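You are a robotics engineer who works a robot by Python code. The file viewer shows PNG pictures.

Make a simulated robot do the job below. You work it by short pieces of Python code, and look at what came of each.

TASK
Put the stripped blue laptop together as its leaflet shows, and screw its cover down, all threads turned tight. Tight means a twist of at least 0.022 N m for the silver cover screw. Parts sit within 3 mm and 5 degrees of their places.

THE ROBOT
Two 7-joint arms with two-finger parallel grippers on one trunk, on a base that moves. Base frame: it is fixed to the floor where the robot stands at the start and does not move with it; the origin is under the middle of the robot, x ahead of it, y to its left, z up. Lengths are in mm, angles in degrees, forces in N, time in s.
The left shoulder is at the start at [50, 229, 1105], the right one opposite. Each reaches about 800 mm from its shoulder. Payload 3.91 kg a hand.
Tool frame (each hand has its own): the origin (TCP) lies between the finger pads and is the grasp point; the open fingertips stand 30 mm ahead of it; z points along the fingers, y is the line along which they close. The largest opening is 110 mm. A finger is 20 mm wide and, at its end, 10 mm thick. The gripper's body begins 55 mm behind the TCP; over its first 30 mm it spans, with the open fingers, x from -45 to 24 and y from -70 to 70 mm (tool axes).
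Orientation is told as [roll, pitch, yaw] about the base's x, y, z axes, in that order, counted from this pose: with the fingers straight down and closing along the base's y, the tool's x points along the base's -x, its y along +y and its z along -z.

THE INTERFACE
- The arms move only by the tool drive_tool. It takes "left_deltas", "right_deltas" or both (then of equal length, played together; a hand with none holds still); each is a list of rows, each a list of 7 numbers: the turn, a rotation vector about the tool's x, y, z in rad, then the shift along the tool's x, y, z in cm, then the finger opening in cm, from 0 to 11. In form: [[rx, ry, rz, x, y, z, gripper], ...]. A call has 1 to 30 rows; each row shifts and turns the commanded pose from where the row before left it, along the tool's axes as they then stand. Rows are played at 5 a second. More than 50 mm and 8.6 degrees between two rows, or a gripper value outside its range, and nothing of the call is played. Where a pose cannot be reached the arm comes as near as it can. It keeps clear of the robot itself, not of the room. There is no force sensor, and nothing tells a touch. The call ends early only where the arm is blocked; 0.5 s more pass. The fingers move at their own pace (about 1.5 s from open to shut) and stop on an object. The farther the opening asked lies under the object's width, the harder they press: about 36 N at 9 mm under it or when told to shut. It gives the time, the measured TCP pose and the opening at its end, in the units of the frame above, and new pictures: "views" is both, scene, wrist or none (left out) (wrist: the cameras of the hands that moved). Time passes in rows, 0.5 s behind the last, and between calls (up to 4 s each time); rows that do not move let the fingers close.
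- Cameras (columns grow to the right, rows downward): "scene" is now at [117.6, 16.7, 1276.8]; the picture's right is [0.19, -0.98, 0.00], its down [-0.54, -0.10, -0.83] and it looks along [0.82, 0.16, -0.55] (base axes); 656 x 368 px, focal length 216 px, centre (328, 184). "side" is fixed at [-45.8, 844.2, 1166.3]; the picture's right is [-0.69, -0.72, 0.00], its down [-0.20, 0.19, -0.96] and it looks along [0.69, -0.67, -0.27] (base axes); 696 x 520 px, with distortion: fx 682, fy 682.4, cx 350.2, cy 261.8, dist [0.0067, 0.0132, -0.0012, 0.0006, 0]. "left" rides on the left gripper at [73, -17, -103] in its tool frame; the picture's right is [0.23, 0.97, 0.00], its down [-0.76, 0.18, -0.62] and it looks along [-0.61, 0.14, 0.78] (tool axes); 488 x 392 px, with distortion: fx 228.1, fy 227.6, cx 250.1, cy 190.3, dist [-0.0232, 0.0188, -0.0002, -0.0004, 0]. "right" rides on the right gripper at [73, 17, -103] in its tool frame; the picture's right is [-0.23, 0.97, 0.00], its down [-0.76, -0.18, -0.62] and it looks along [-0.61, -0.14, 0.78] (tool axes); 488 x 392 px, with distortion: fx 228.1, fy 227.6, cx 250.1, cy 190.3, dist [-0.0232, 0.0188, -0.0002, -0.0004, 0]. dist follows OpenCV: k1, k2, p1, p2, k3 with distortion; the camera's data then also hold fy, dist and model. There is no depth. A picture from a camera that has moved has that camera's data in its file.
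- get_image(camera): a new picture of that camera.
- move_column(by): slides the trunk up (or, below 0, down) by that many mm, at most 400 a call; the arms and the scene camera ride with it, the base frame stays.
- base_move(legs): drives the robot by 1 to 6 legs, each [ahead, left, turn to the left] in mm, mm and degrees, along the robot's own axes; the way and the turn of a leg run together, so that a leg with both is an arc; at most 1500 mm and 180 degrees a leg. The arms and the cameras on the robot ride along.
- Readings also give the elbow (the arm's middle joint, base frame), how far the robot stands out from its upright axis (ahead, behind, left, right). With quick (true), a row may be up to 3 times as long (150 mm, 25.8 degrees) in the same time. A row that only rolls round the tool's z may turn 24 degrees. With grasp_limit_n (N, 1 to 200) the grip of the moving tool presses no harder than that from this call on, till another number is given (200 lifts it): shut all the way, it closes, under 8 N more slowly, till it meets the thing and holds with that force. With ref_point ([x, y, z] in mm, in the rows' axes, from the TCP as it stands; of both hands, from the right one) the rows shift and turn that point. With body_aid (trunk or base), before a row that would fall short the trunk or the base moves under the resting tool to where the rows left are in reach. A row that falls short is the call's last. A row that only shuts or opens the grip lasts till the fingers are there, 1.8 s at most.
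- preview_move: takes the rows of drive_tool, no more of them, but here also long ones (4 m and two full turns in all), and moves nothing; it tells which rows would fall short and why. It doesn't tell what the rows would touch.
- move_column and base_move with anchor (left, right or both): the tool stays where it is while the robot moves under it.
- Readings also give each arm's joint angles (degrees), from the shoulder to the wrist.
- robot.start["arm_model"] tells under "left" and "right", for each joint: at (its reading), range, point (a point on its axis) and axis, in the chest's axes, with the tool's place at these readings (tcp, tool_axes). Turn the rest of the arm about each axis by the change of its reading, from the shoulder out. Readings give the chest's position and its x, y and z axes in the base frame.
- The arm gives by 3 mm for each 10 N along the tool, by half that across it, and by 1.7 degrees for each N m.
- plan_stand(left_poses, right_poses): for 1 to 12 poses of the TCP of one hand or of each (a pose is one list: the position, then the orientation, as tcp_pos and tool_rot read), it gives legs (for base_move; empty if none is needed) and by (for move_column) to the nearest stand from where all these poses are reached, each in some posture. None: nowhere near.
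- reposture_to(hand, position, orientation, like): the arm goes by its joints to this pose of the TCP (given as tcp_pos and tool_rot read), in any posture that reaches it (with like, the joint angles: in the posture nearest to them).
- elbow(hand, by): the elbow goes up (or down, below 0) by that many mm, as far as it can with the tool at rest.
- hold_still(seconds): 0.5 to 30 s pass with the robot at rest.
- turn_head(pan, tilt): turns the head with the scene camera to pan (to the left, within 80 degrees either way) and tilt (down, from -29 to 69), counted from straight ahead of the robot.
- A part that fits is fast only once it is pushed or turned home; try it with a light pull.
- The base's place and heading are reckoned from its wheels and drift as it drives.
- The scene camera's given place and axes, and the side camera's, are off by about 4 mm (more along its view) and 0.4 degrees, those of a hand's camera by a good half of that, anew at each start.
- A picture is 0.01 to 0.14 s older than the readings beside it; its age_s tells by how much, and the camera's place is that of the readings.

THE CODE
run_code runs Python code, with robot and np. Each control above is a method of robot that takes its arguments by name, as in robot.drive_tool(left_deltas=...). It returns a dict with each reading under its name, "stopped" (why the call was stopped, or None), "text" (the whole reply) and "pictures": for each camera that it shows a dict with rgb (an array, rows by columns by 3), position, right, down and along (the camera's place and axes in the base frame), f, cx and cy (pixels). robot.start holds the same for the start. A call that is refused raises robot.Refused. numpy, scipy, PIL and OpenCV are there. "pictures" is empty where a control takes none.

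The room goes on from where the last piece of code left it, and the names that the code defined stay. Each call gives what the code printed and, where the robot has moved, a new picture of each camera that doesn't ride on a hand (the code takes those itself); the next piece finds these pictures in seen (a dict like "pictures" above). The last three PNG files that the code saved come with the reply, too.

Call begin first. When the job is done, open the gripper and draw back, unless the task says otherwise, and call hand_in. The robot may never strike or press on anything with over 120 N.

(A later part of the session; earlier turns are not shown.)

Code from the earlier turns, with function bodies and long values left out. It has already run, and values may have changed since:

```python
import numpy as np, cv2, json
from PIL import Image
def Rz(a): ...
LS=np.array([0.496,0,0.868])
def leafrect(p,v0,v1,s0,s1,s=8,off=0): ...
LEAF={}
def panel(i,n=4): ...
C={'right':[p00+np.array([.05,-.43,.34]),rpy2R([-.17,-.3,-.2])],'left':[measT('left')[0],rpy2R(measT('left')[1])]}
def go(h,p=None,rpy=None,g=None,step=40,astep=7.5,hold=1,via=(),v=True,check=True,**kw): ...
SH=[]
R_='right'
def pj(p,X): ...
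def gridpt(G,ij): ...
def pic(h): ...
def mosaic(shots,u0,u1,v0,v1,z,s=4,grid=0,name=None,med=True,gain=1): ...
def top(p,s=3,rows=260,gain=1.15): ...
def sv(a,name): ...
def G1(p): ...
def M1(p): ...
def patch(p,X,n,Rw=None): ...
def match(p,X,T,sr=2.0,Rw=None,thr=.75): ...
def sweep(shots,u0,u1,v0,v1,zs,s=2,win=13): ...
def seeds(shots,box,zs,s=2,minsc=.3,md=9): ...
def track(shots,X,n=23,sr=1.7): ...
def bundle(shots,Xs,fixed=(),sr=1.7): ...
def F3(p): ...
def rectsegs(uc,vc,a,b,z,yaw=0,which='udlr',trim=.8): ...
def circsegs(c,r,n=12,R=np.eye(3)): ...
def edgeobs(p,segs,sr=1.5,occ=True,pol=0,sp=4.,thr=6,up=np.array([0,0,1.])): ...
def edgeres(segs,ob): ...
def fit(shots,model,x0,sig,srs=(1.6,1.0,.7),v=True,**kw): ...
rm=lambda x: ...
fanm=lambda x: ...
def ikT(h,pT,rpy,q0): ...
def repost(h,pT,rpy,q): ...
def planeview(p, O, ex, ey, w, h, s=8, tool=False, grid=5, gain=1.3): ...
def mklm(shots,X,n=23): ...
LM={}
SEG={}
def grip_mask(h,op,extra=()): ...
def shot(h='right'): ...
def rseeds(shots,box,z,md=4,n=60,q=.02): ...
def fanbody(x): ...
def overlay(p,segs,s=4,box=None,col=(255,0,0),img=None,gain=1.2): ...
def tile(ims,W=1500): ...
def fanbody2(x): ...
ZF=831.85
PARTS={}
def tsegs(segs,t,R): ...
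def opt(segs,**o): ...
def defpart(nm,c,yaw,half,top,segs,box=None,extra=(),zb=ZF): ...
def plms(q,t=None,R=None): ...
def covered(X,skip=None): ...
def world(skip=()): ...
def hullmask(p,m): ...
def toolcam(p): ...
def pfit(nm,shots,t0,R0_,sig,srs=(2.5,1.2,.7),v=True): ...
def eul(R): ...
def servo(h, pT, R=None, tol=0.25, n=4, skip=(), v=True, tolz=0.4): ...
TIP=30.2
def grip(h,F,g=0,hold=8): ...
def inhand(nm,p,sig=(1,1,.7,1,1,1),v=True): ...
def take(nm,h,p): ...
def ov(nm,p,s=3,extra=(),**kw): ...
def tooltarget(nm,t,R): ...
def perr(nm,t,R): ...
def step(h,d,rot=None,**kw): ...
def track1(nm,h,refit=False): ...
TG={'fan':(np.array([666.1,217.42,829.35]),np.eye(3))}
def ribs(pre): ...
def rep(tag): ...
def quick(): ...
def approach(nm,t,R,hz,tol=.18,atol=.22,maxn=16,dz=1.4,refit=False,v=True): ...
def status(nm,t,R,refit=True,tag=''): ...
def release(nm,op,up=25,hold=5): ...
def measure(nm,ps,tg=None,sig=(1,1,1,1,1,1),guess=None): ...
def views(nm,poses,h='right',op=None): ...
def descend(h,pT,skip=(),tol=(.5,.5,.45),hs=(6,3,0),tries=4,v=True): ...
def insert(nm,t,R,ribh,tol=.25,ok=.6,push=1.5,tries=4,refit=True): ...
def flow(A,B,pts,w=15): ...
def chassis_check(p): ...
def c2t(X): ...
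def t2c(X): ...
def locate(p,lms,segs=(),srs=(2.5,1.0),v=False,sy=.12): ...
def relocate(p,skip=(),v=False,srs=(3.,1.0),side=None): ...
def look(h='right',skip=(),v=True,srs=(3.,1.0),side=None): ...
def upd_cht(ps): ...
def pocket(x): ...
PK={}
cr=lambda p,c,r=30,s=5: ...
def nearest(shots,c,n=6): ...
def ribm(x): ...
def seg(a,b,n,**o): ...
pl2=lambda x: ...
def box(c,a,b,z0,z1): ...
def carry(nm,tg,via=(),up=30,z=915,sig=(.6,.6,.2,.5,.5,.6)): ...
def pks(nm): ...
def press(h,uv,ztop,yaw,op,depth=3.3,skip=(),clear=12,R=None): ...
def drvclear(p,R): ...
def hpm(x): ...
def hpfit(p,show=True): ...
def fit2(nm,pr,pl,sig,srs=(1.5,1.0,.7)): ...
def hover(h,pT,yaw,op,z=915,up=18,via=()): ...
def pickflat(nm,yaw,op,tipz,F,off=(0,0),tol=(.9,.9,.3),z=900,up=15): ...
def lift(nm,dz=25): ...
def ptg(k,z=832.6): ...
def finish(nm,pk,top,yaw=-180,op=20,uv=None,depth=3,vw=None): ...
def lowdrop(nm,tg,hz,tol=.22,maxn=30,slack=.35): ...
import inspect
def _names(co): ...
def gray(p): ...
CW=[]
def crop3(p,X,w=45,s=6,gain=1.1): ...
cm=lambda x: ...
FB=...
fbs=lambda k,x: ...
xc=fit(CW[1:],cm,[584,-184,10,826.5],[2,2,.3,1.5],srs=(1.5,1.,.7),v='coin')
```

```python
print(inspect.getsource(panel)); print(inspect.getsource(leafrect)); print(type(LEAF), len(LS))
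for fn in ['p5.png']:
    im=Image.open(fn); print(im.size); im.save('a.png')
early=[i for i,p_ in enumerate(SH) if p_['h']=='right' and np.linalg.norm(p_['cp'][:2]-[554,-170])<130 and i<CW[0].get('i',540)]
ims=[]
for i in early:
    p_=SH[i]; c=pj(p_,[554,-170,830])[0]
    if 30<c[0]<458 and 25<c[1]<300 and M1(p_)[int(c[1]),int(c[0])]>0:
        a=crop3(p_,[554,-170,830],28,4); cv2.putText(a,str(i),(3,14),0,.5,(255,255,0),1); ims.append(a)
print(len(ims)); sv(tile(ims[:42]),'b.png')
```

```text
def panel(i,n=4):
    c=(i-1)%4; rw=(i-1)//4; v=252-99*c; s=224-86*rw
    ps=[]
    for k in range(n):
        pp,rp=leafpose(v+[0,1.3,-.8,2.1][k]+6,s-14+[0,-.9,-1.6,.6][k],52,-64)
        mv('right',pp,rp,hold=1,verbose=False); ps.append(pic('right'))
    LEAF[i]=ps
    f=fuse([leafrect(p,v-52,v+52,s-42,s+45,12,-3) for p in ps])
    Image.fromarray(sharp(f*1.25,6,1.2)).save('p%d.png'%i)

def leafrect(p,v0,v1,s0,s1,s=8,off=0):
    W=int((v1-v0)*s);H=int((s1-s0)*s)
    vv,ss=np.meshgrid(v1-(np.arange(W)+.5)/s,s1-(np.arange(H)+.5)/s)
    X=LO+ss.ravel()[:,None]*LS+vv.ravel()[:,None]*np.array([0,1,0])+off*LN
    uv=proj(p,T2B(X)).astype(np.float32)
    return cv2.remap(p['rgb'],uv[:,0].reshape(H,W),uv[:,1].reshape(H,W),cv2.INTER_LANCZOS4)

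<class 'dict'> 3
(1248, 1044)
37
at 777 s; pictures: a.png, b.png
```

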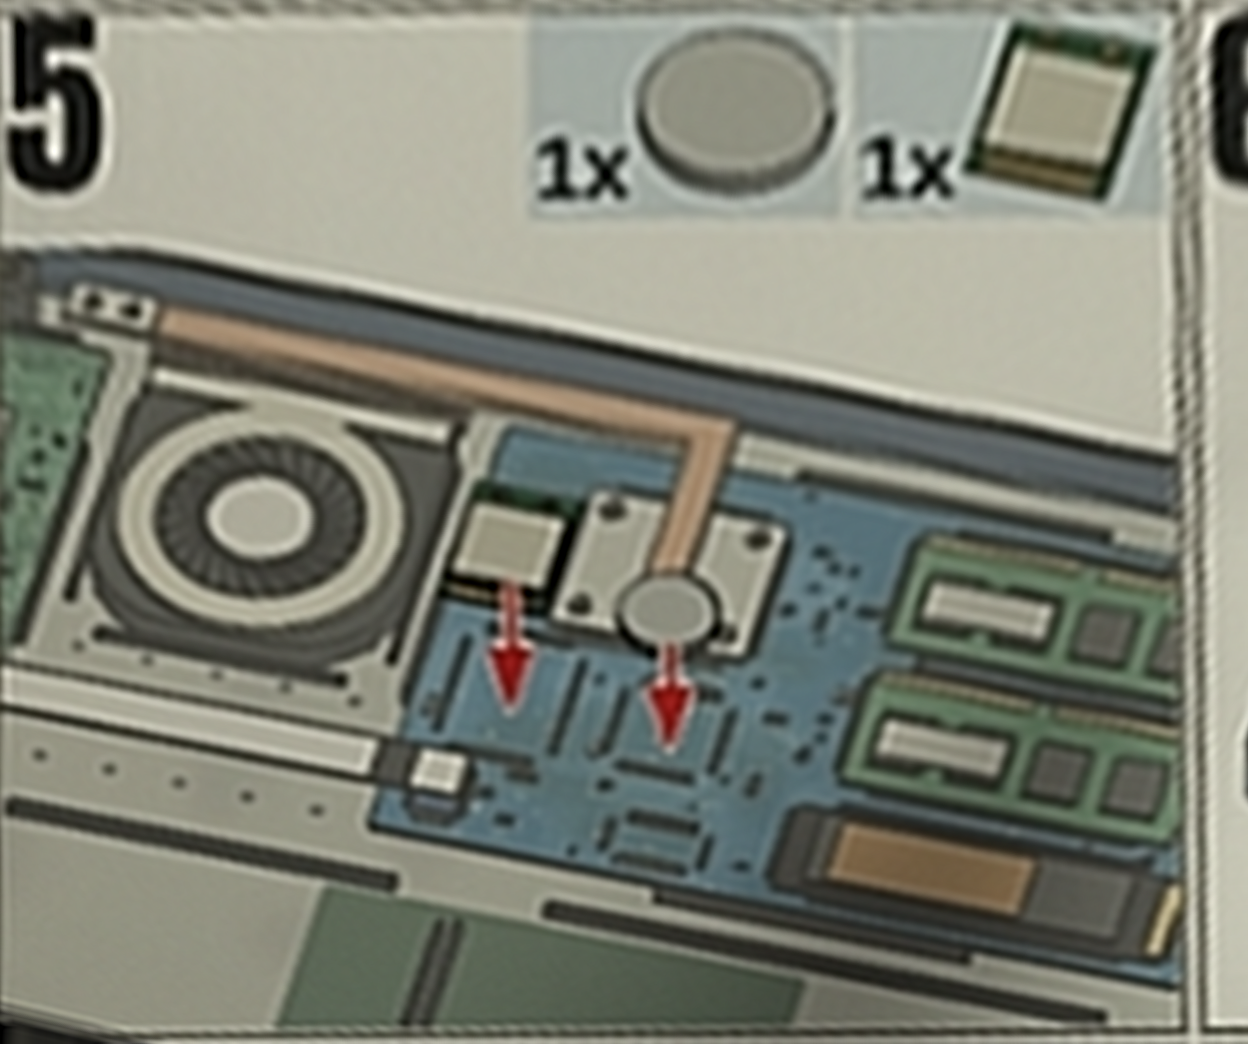

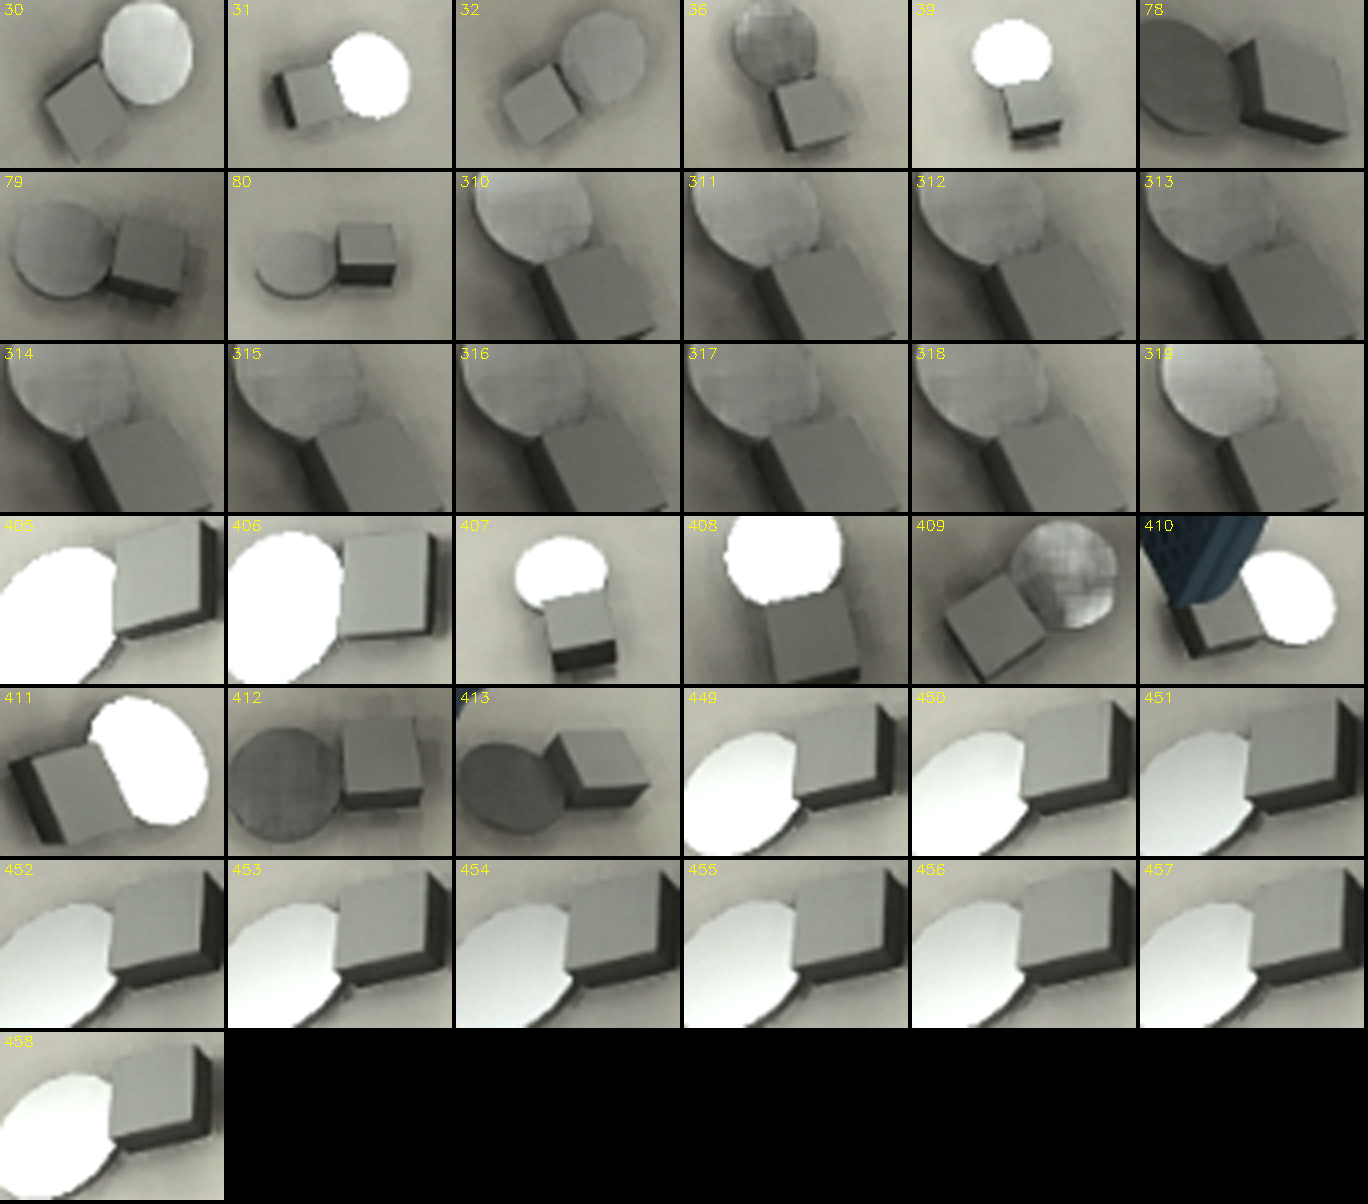

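```python
ZM=823.9
PARTS['coin']=dict(t=np.array([xc[0],xc[1],ZM]),R=np.eye(3),half=(10,10),top=xc[3]-ZM,lms=[],segs=circsegs([0,0,xc[3]-ZM],9.98,24),held=None)
pT=np.array([xc[0],xc[1],ZM+.5+TIP])
hover(R_,pT,-180,30,z=895)
p=look(R_,skip=('coin',)); measure('coin',[p],sig=(2,2,.05,.05,.05,.05)); print(PARTS['coin']['t'])
sv(tile([ov('coin',p,6),top(p,2)]),'a.png')
```

```text
r cmd [ 583.7 -183.8  872.6] [   0.    0. -180.] err [-0.9 -1.4 -1.5] [-0.3  -0.    0.17] open 30.2 J [  65   75  -83  122 -105   79   47] t 783.1
  loc mat [ 583.12 -184.19  871.01] -prior [-0.01  0.49 -0.69] [-0.12 -0.03  0.02] sd [0.06 0.08 0.07] n (22, 85) med 0.19
  pfit coin d [-0.01  0.09 -0.    0.    0.    0.  ] sd [0.1  0.13 0.05 0.05 0.05 0.05] n 0 9 med 0.26
[ 583.64 -183.76  823.9 ]
at 783 s; pictures: scene, side, a.png
```

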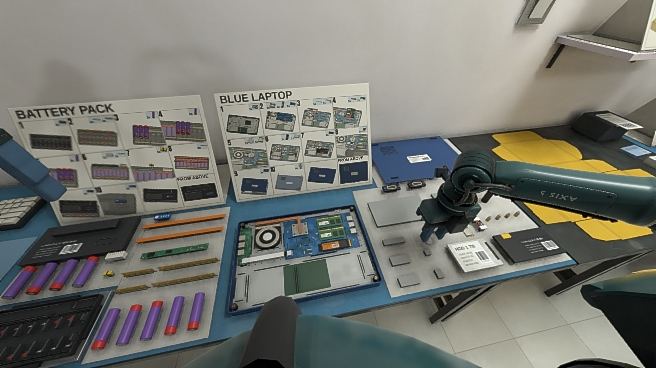

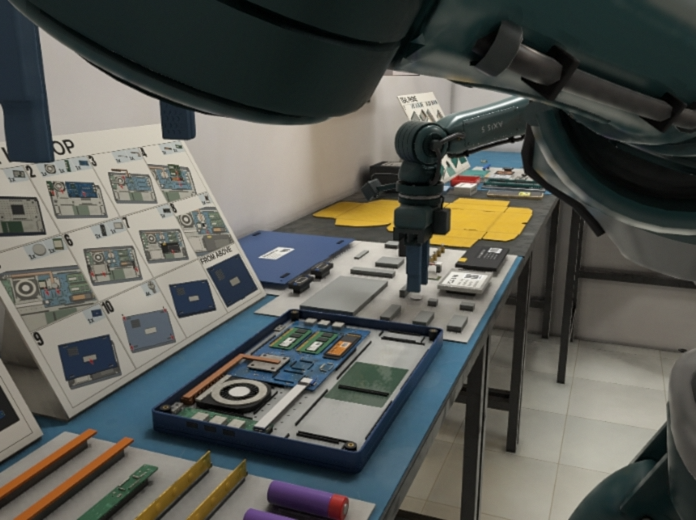

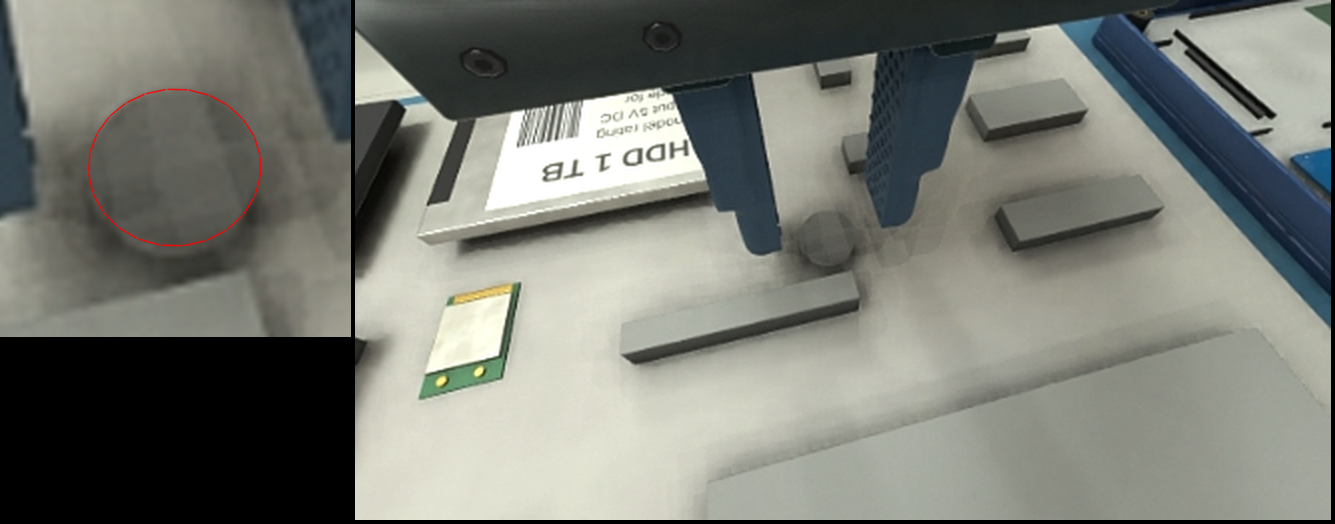

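```python
PARTS['coin']['t'][:2]=xc[:2]
p=descend(R_,pT,skip=('coin',),tol=(.7,.9,.3),tries=7)
print(p['tp']-pT,p['tp']-p['cp'])
take('coin',R_,p); grip(R_,10); p1=look(R_)
go(R_,C[R_][0]+[0,0,18],step=8,v=False,hold=2); p2=look(R_); track1('coin',R_)
inhand('coin',p2,(.6,.6,.05,.1,.1,.05))
sv(tile([crop3(p,PARTS['coin']['t']-[0,0,18],35,6),crop3(p1,PARTS['coin']['t']-[0,0,18],35,6),ov('coin',p2,7),top(p2,2)]),'a.png')
```

```text
descend e [-0.06  0.54  0.02] n (10, 83) [   0.29    0.04 -179.87]
[ 0.06 -0.54 -0.02] [-0.5  -0.98 -1.47]
  expected [-0.08 -0.7  30.67]
  grip: opening 18.8
  loc mat [ 583.89 -184.34  854.9 ] -prior [ 0.96 -0.63 -0.16] [-0.12 -0.02 -0.  ] sd [0.05 0.08 0.07] n (12, 81) med 0.19
  loc mat [ 583.86 -184.43  872.79] -prior [-0.23 -0.64 -0.33] [-0.14 -0.08  0.01] sd [0.06 0.07 0.07] n (25, 87) med 0.18
  pfit coin d [ 0.12 -0.32 -0.   -0.   -0.    0.  ] sd [0.14 0.37 0.05 0.1  0.1  0.05] n 0 4 med 0.21
  in hand [ 0.05 -0.38 30.68] world [ 583.94 -184.22  842.11] [-0.03 -0.04 -0.02]
at 789 s; pictures: scene, side, a.png
```

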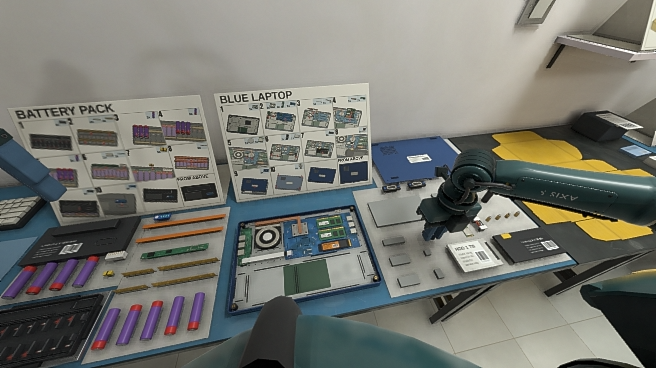

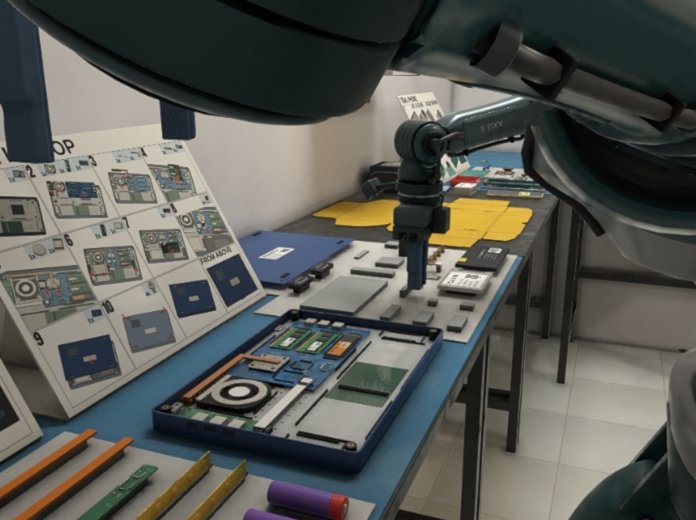

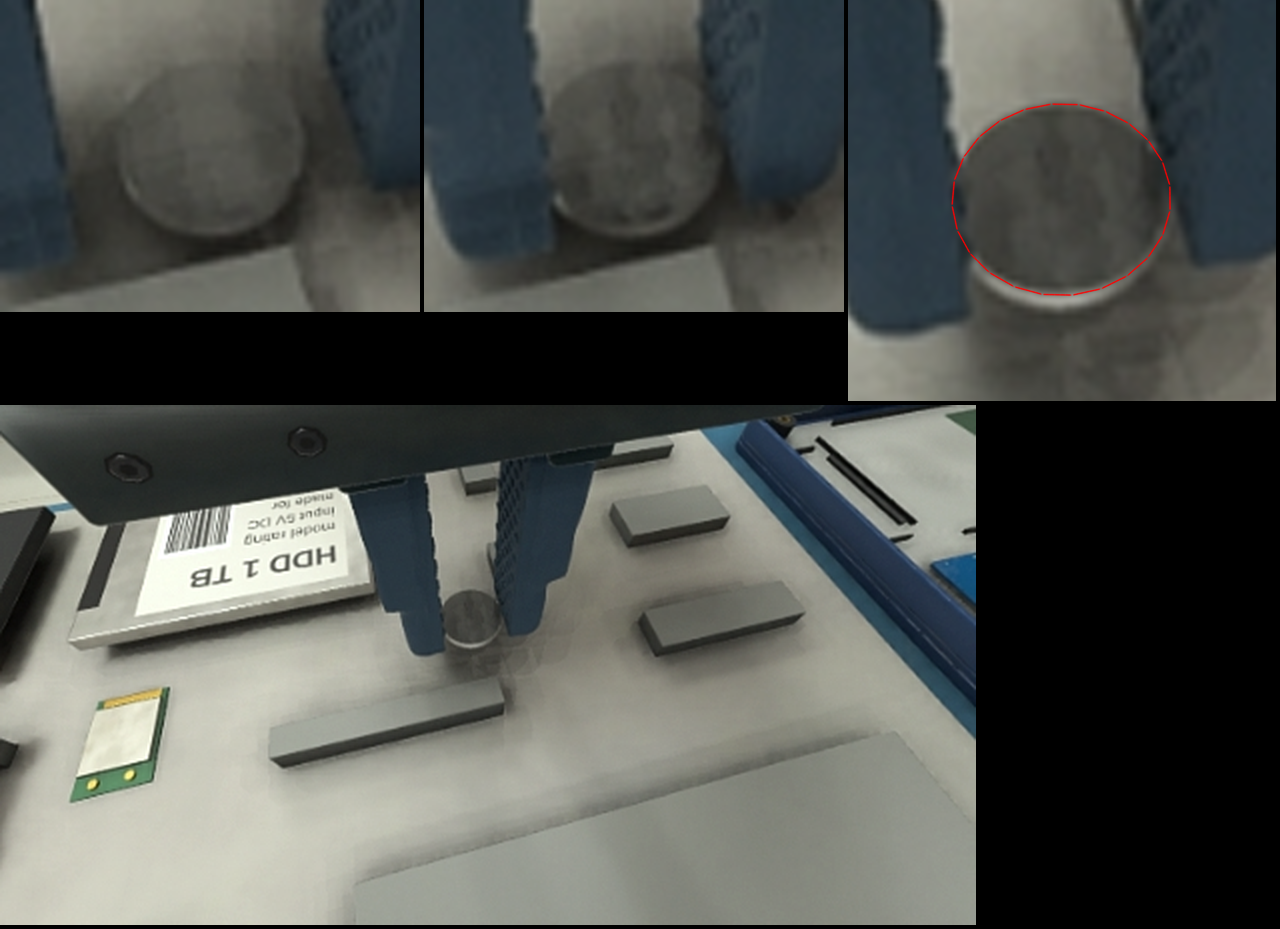

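```python
TG['coin']=ptg('coin')
q=PARTS['coin']; gsave=(q['gt'].copy(),q['gR'].copy())
p=carry('coin',TG['coin'],up=16,z=900,sig=(.1,.1,.05,.1,.1,.05)); print(q['gt'],gsave[0]); q['gt'],q['gR']=gsave
a0=ov('coin',p,5,pks('coin'))
p=insert('coin',*TG['coin'],1.4,tol=.22,ok=1.05,push=1.0,tries=3,refit=False)
sv(tile([a0,ov('coin',SH[-1],6,pks('coin')),top(SH[-1],2)]),'a.png')
```

```text
r cmd [632.9 124.1 879.3] [   0.3    0.  -179.9] err [-0.2 -0.2 -1.7] [-0.21  0.04  0.1 ] open 18.8 J [  70   18  -84  100 -109   93   80] t 791.8
  loc ch [632.94 124.53 877.44] -prior [-1.23 -0.81 -0.83] [ 0.06  0.09 -0.22] sd [0.03 0.03 0.03] n (82, 483) med 0.35
  pfit coin d [-0.01  0.    0.    0.    0.   -0.  ] sd [0.08 0.1  0.05 0.1  0.1  0.05] n 0 4 med 0.41
  in hand [ 0.04 -0.38 30.67] world [632.94 124.73 846.76] [-0.06  0.11 -0.33]
[ 0.04 -0.38 30.67] [ 0.05 -0.38 30.68]
  try 0 above 2.25 e [0.   0.15] a [-0.02 -0.12  0.15] n (81, 452) sd [0.03 0.02 0.03]
   above 1.41 e [ 0.78 -0.31] a [-0.08 -0.04  0.12] act-cmd [ 0.05  0.66 -1.19] gt [ 0.05 -0.38 30.68] op 18.8
   above 1.35 e [ 0.67 -0.68] a [-0.15 -0.01  0.11] act-cmd [0.15 0.99 0.1 ] gt [ 0.05 -0.38 30.68] op 18.8
  blocked high
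  NOT converged
  try 1 above 2.77 e [-0.13 -0.14] a [ 0.02 -0.09  0.13] n (80, 454) sd [0.03 0.03 0.03]
   above 1.50 e [-0.57  0.47] a [-0.03 -0.09  0.11] act-cmd [ 0.93  0.2  -2.35] gt [ 0.05 -0.38 30.68] op 18.8
   above 1.41 e [-1.02  0.  ] a [-0.1  -0.08  0.11] act-cmd [ 1.36  0.63 -1.09] gt [ 0.05 -0.38 30.68] op 18.8
  blocked high
  try 2 above 2.67 e [ 0.09 -0.22] a [-0.18 -0.02  0.12] n (78, 480) sd [0.03 0.02 0.03]
   above 2.59 e [ 0.14 -0.08] a [-0.1  -0.01  0.13] act-cmd [ 0.28  0.27 -0.71] gt [ 0.05 -0.38 30.68] op 0.0
  blocked high
at 817 s; pictures: scene, side, a.png
```

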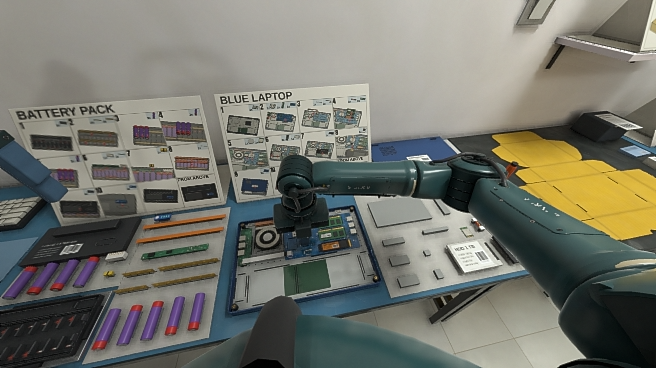

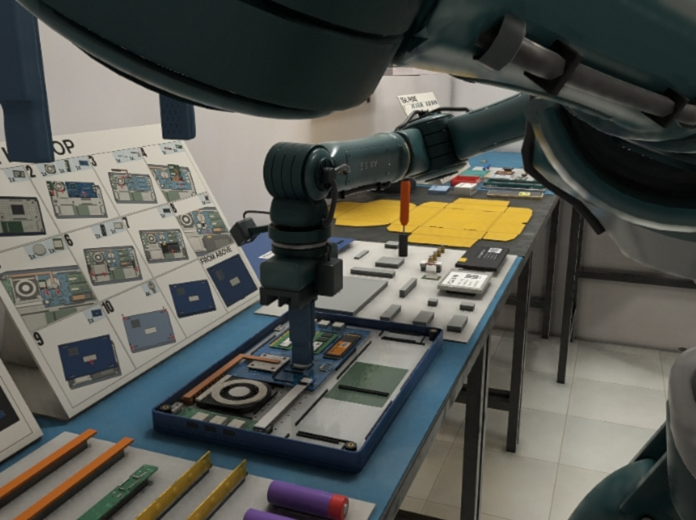

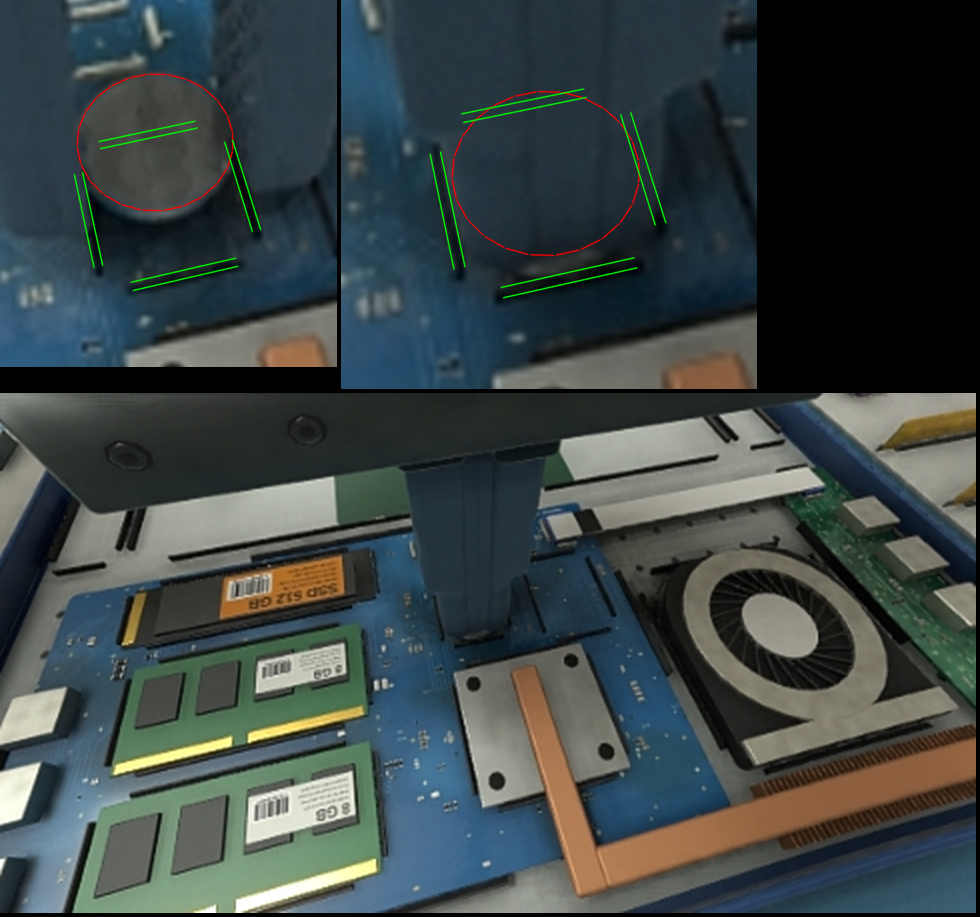

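```python
PARTS['coin']['held']=None
go(R_,C[R_][0]+[0,0,15],v=False,step=8)
ps=views('coin',[([625,125,880],[0,0,-180]),([634,118,880],[0,0,-135]),([634,115,880],[0,0,-90])],op=90)
x_=fit(ps,cm,[*PK['coin'][:2],9.98,835],[2,2,.05,1.5],srs=(1.2,.8,.6),v='coin'); print(x_[:2]-PK['coin'][:2], x_[3]-832.6)
sv(tile([overlay(p_,cm(x_)+pks('coin'),7) for p_ in ps]+[crop3(p_,[*PK['coin'][:2],835],28,8) for p_ in ps]),'a.png')
```

```text
coin [634.32 125.63  10.01 835.83] sd [0.07 0.06 0.05 0.19] n 41 med 0.04
[-0.02 -0.04] 3.233567008380419
at 823 s; pictures: scene, side, a.png
```

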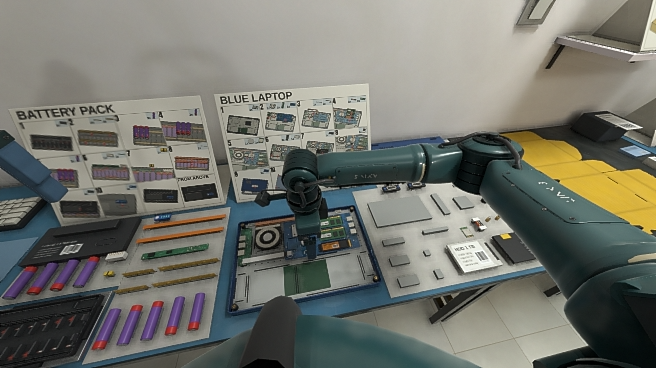

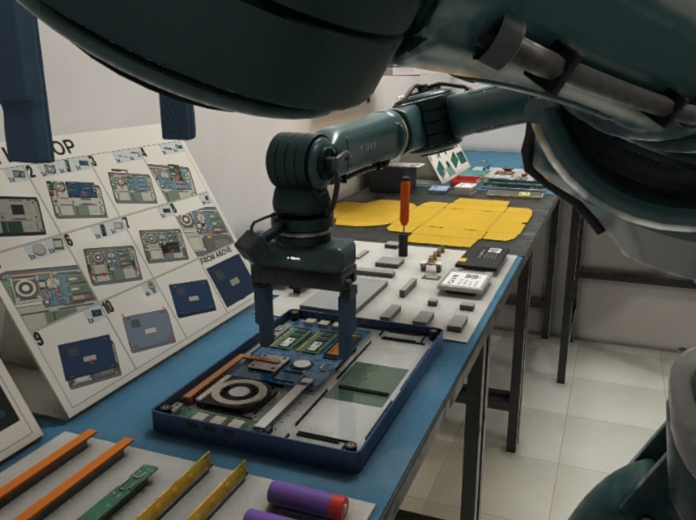

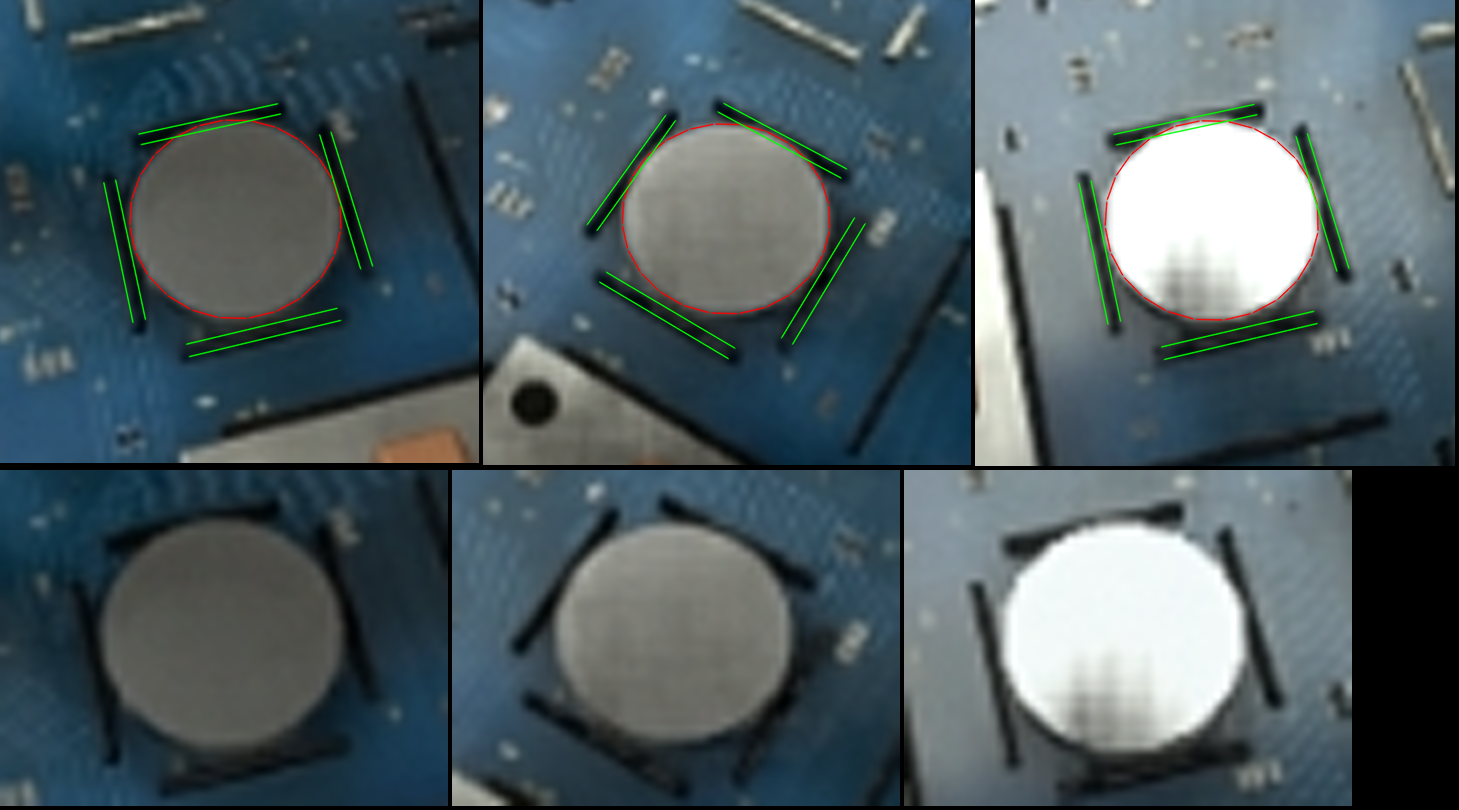

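```python
q=PARTS['coin']; q['t']=np.array([x_[0],x_[1],832.6]); q['R']=np.eye(3); q['top']=3.2; q['segs']=circsegs([0,0,3.2],10,24)
press(R_,PK['coin'][:2],835.8,-90,0,depth=3,skip=('coin',))
go(R_,[620,60,900],[0,0,-90],g=100,v=False,via=[([*C[R_][0][:2],900],None)])
WS=[p_ for p_ in CW if abs(p_['cp'][1]+285)<60]
for pp,rp in [([590,-298,875],[0,0,-90]),([590,-298,872],[0,0,-135]),([583,-298,872],[0,0,-180]),([590,-298,875],[0,0,-45]),([597,-298,875],[0,0,0])]:
    go(R_,pp,rp,hold=2,v=False,via=[([590,-298,900],None)] if C[R_][0][1]>0 else ()); WS.append(look(R_,v=False))
xs=fit(WS,rm,[589,-299,10,10,826,0],[1,1,.5,.5,1,1],srs=(1.2,.8,.6),v='shield')
xp=fit(WS,rm,[590.5,-298,15,11,824.7,0],[1,1,.5,.5,1,1],srs=(1.,.7,.5),v='pcb')
sv(tile([crop3(p_,[590,-298,825],34,7,1.) for p_ in WS[-5:]]),'a.png')
sv(tile([overlay(p_,rm(xp)+opt(rm(xs),col=(0,0,255)),6,gain=1) for p_ in WS[-5:]]),'b.png')
```

```text
press: tips at z 835.56 (top 835.80) xy [-0.3   0.57] force ~9 N (24, 225)
shield [ 589.28 -298.83    9.88    9.85  825.6     0.3 ] sd [0.03 0.04 0.04 0.04 0.11 0.22] n 135 med 0.07
pcb [ 590.37 -298.42   14.53   10.63  824.76    0.39] sd [0.04 0.04 0.07 0.05 0.16 0.22] n 162 med 0.18
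at 845 s; pictures: scene, side, a.png, b.png
```

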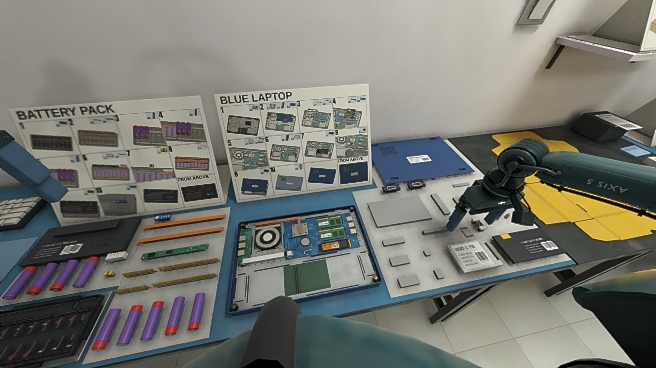

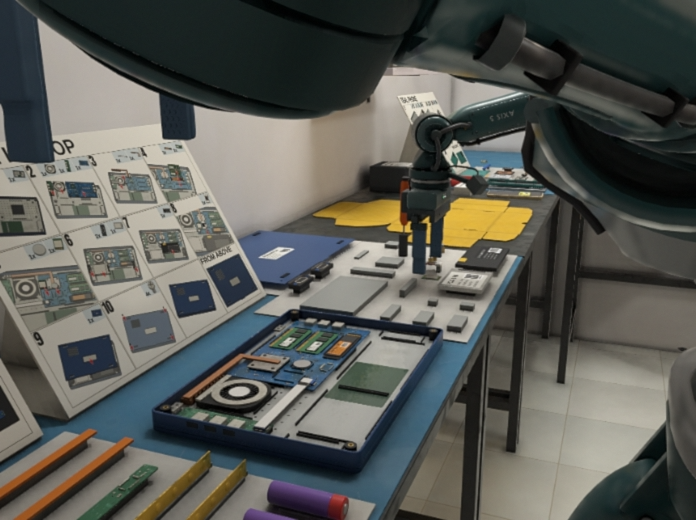

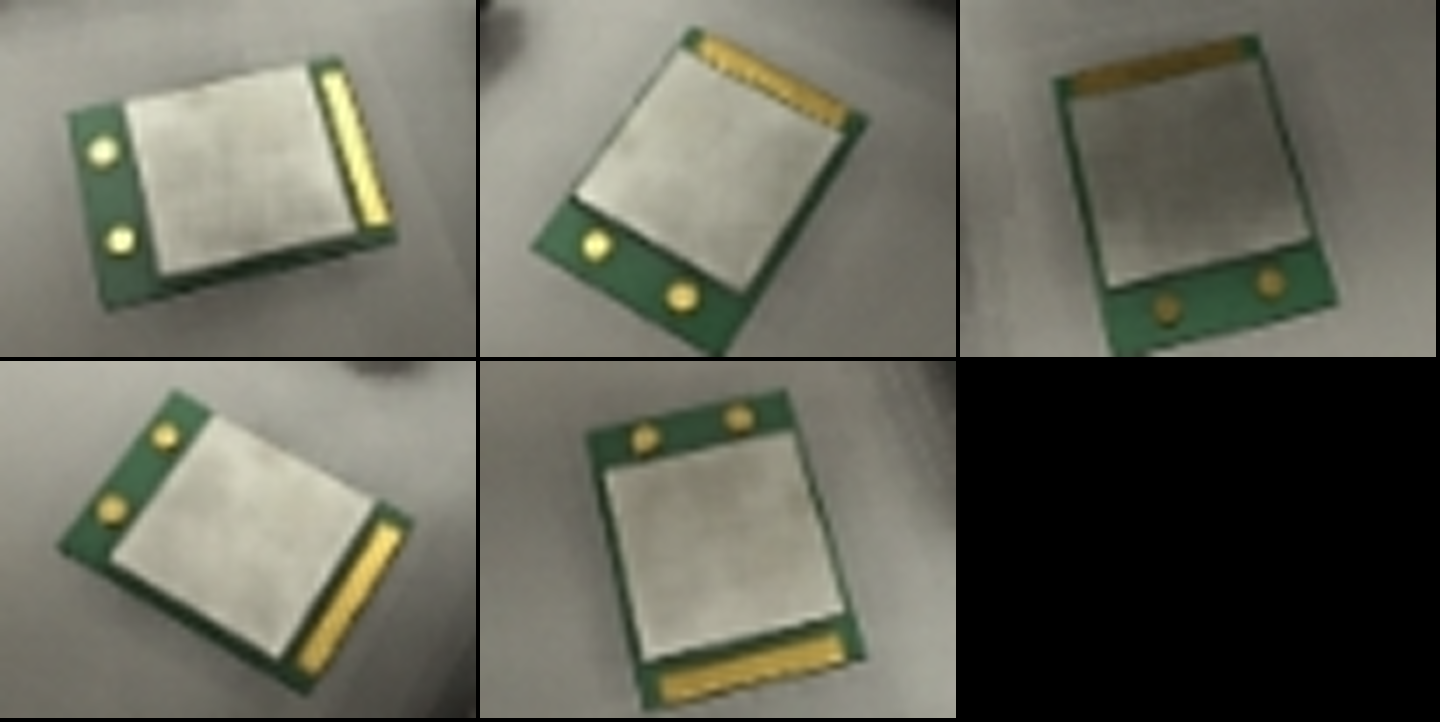

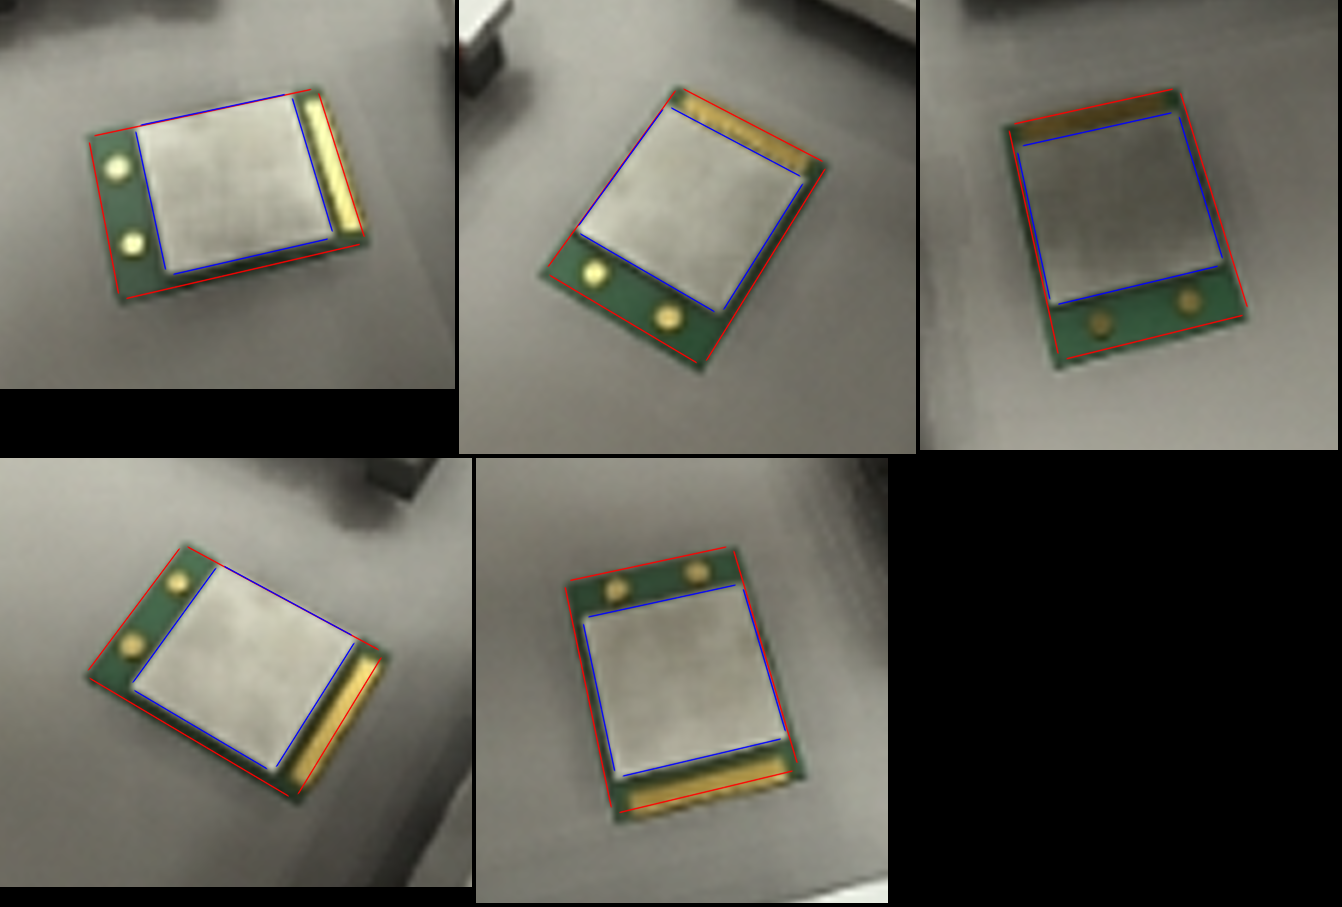

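```python
wm=lambda x:opt(rectsegs(*x),pol=1,occ=False)
xp=fit(WS,wm,[590.3,-298.8,15,11,823.7,.3],[1,1,.2,.2,1,1],srs=(.9,.6,.5),v='pcb')
wm2=lambda x:opt(rectsegs(*x),pol=1)
xp2=fit(WS,wm2,xp,[1,1,.2,.2,1,1],srs=(.9,.6,.5),v='pcb far edges')
sv(tile([overlay(p_,rm(xp2)+opt(rm(xs),col=(0,0,255)),6,gain=1) for p_ in WS[-5:]]),'b.png')
Xw=bundle(WS,rseeds(WS,(573,608,-311,-286),825,md=2.5,n=20),fixed=range(len(WS))); print(Xw.round(2))
```

```text
pcb [ 589.99 -298.91   15.36   11.2   823.52    0.34] sd [0.02 0.03 0.02 0.02 0.06 0.12] n 246 med 0.08
pcb far edges [ 589.96 -298.89   15.28   11.16  823.74    0.32] sd [0.04 0.03 0.05 0.04 0.12 0.17] n 145 med 0.13
pts 9 good 9 med err 0.16 per shot [8, 8, 5, 6, 7, 7, 4, 6, 5, 9, 8]
[[ 602.32 -293.85  825.45]
 [ 580.15 -290.23  825.07]
 [ 598.48 -289.91  825.64]
 [ 577.95 -308.21  824.65]
 [ 576.99 -290.83  824.45]
 [ 600.81 -308.43  825.75]
 [ 604.   -288.7   823.38]
 [ 580.82 -307.88  825.23]
 [ 604.45 -308.94  823.82]]
at 845 s; pictures: b.png
```

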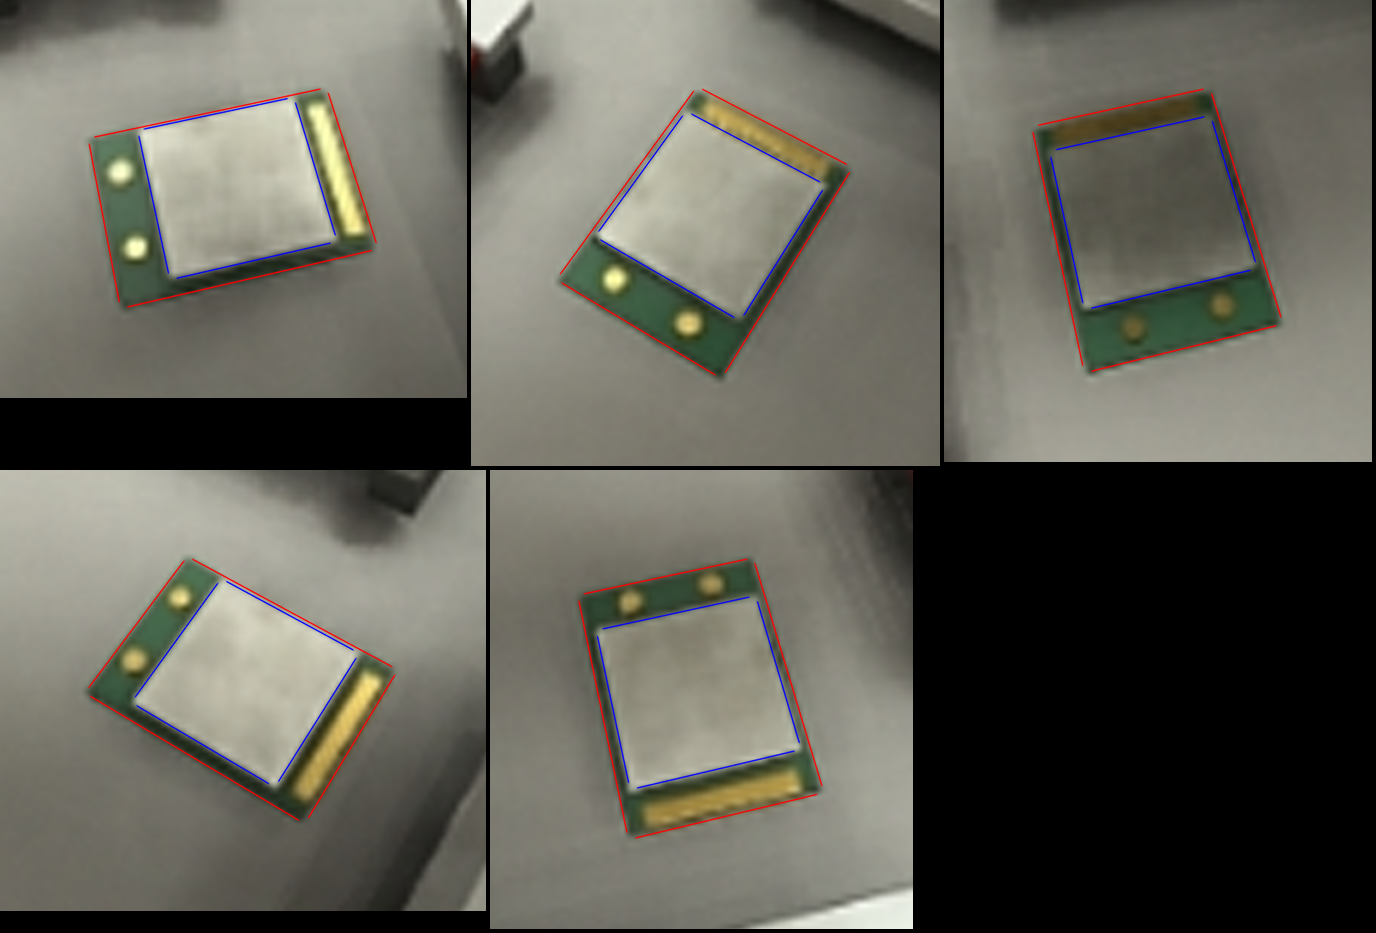

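```python
ZM=823.0
_t=np.array([590.0,-298.88,ZM]); _R=Rz(.32)
_sg=opt(rectsegs(*xp2),pol=1)+opt(rectsegs(*xs),pol=-1,occ=False)
_l=[]
for X in [Xw[0],Xw[0]+[0,-10,0]]:
    l=mklm(WS,X,21)
    if l: _l.append((_R.T@(X-_t),l[1],_R.T))
PARTS['wifi']=dict(t=_t,R=_R,half=(15,11),top=2.6,lms=_l,segs=tsegs(_sg,-_R.T@_t,_R.T),held=None)
measure('wifi',WS[-5:],sig=(1,1,.5,.5,.5,1)); print(PARTS['wifi']['t'],eul(PARTS['wifi']['R']))
PARTS['wifi']['t']=_t; PARTS['wifi']['R']=_R
pT=np.array([_t[0]-.5,_t[1]-.38,824.0+TIP])
hover(R_,pT,-179.7,28,z=890,up=22)
p=look(R_,skip=('wifi',)); measure('wifi',[p],sig=(2,2,.05,.05,.05,1)); print(PARTS['wifi']['t'])
sv(tile([ov('wifi',p,6),top(p,2)]),'a.png')
```

```text
pfit wifi d [-0.03 -0.01 -0.05 -0.2  -0.49  0.06] sd [0.02 0.02 0.06 0.3  0.26 0.14] n 6 224 med 0.44
[ 589.97 -298.89  822.95] [-0.2  -0.49  0.38]
r cmd [ 589.5 -299.3  876.2] [   0.     0.  -179.7] err [-1.3 -1.2  1.2] [-0.    0.1  -0.13] open 27.7 J [ 54  86 -71 109 -98  76  24] t 851.2
  loc mat [ 589.28 -300.48  877.22] -prior [ 0.55 -0.52  0.3 ] [-0.02  0.01  0.05] sd [0.05 0.05 0.07] n (25, 67) med 0.24
  pfit wifi d [ 0.05  0.04 -0.01  0.   -0.01 -0.19] sd [0.06 0.04 0.05 0.05 0.05 0.27] n 2 51 med 0.57
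[ 590.05 -298.84  822.99]
at 851 s; pictures: scene, side, a.png
```

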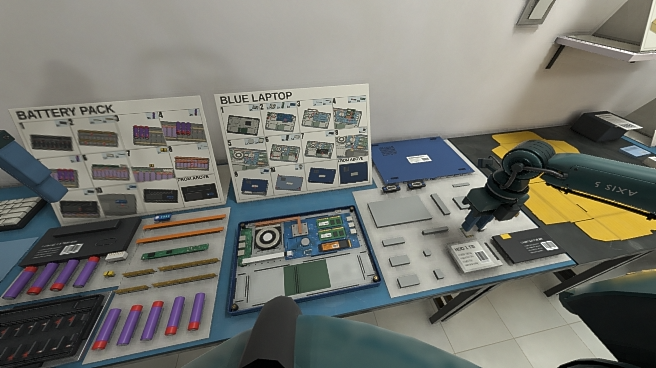

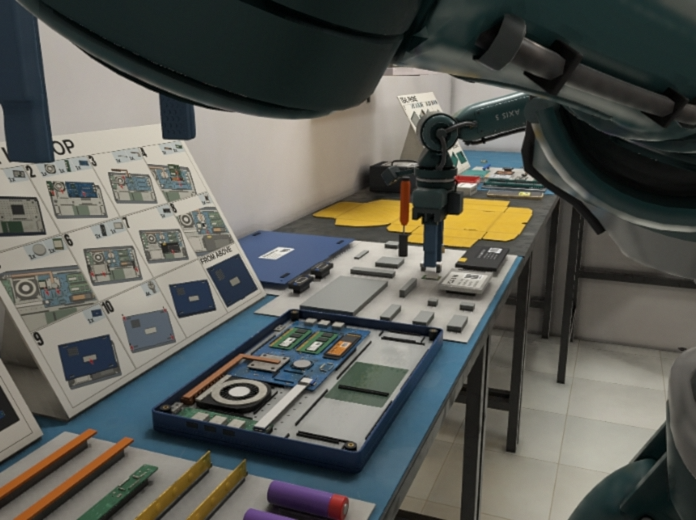

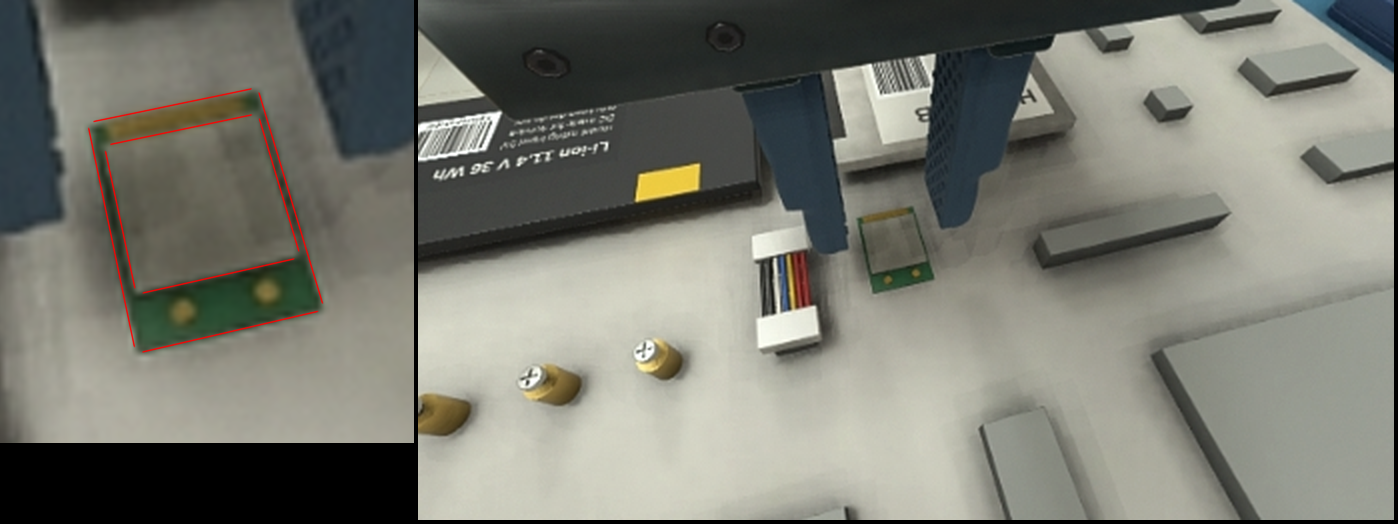

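```python
PARTS['wifi']['t']=_t.copy(); PARTS['wifi']['R']=_R.copy()
p=descend(R_,pT,skip=('wifi',),tol=(.8,.9,.3),tries=7,hs=(12,6,3,0))
print(p['tp']-pT,p['tp']-p['cp'])
take('wifi',R_,p); grip(R_,10); p2=lift('wifi',22)
```

```text
descend e [ 0.03 -0.14  0.01] n (7, 58) [  -0.03   -0.08 -179.72]
[-0.03  0.14 -0.01] [ 0.59 -1.56  1.21]
  expected [ 0.58 -0.22 31.19]
  grip: opening 21.5
  pfit wifi d [ 0.07 -0.01 -0.01 -0.   -0.02  0.02] sd [0.09 0.29 0.08 0.1  0.1  0.59] n 0 15 med 1.06
  in hand [ 0.65 -0.21 31.2 ] world [ 590.09 -298.88  822.93] [ 0.02 -0.04  0.34]
  pfit wifi d [-0.01 -0.01 -0.    0.    0.01  0.07] sd [0.1  0.21 0.05 0.1  0.1  0.3 ] n 0 8 med 0.55
  in hand [ 0.63 -0.19 31.2 ] world [ 590.65 -298.25  843.89] [-0.02 -0.04  0.45]
  opening 21.5
at 858 s; pictures: scene, side, a.png
```

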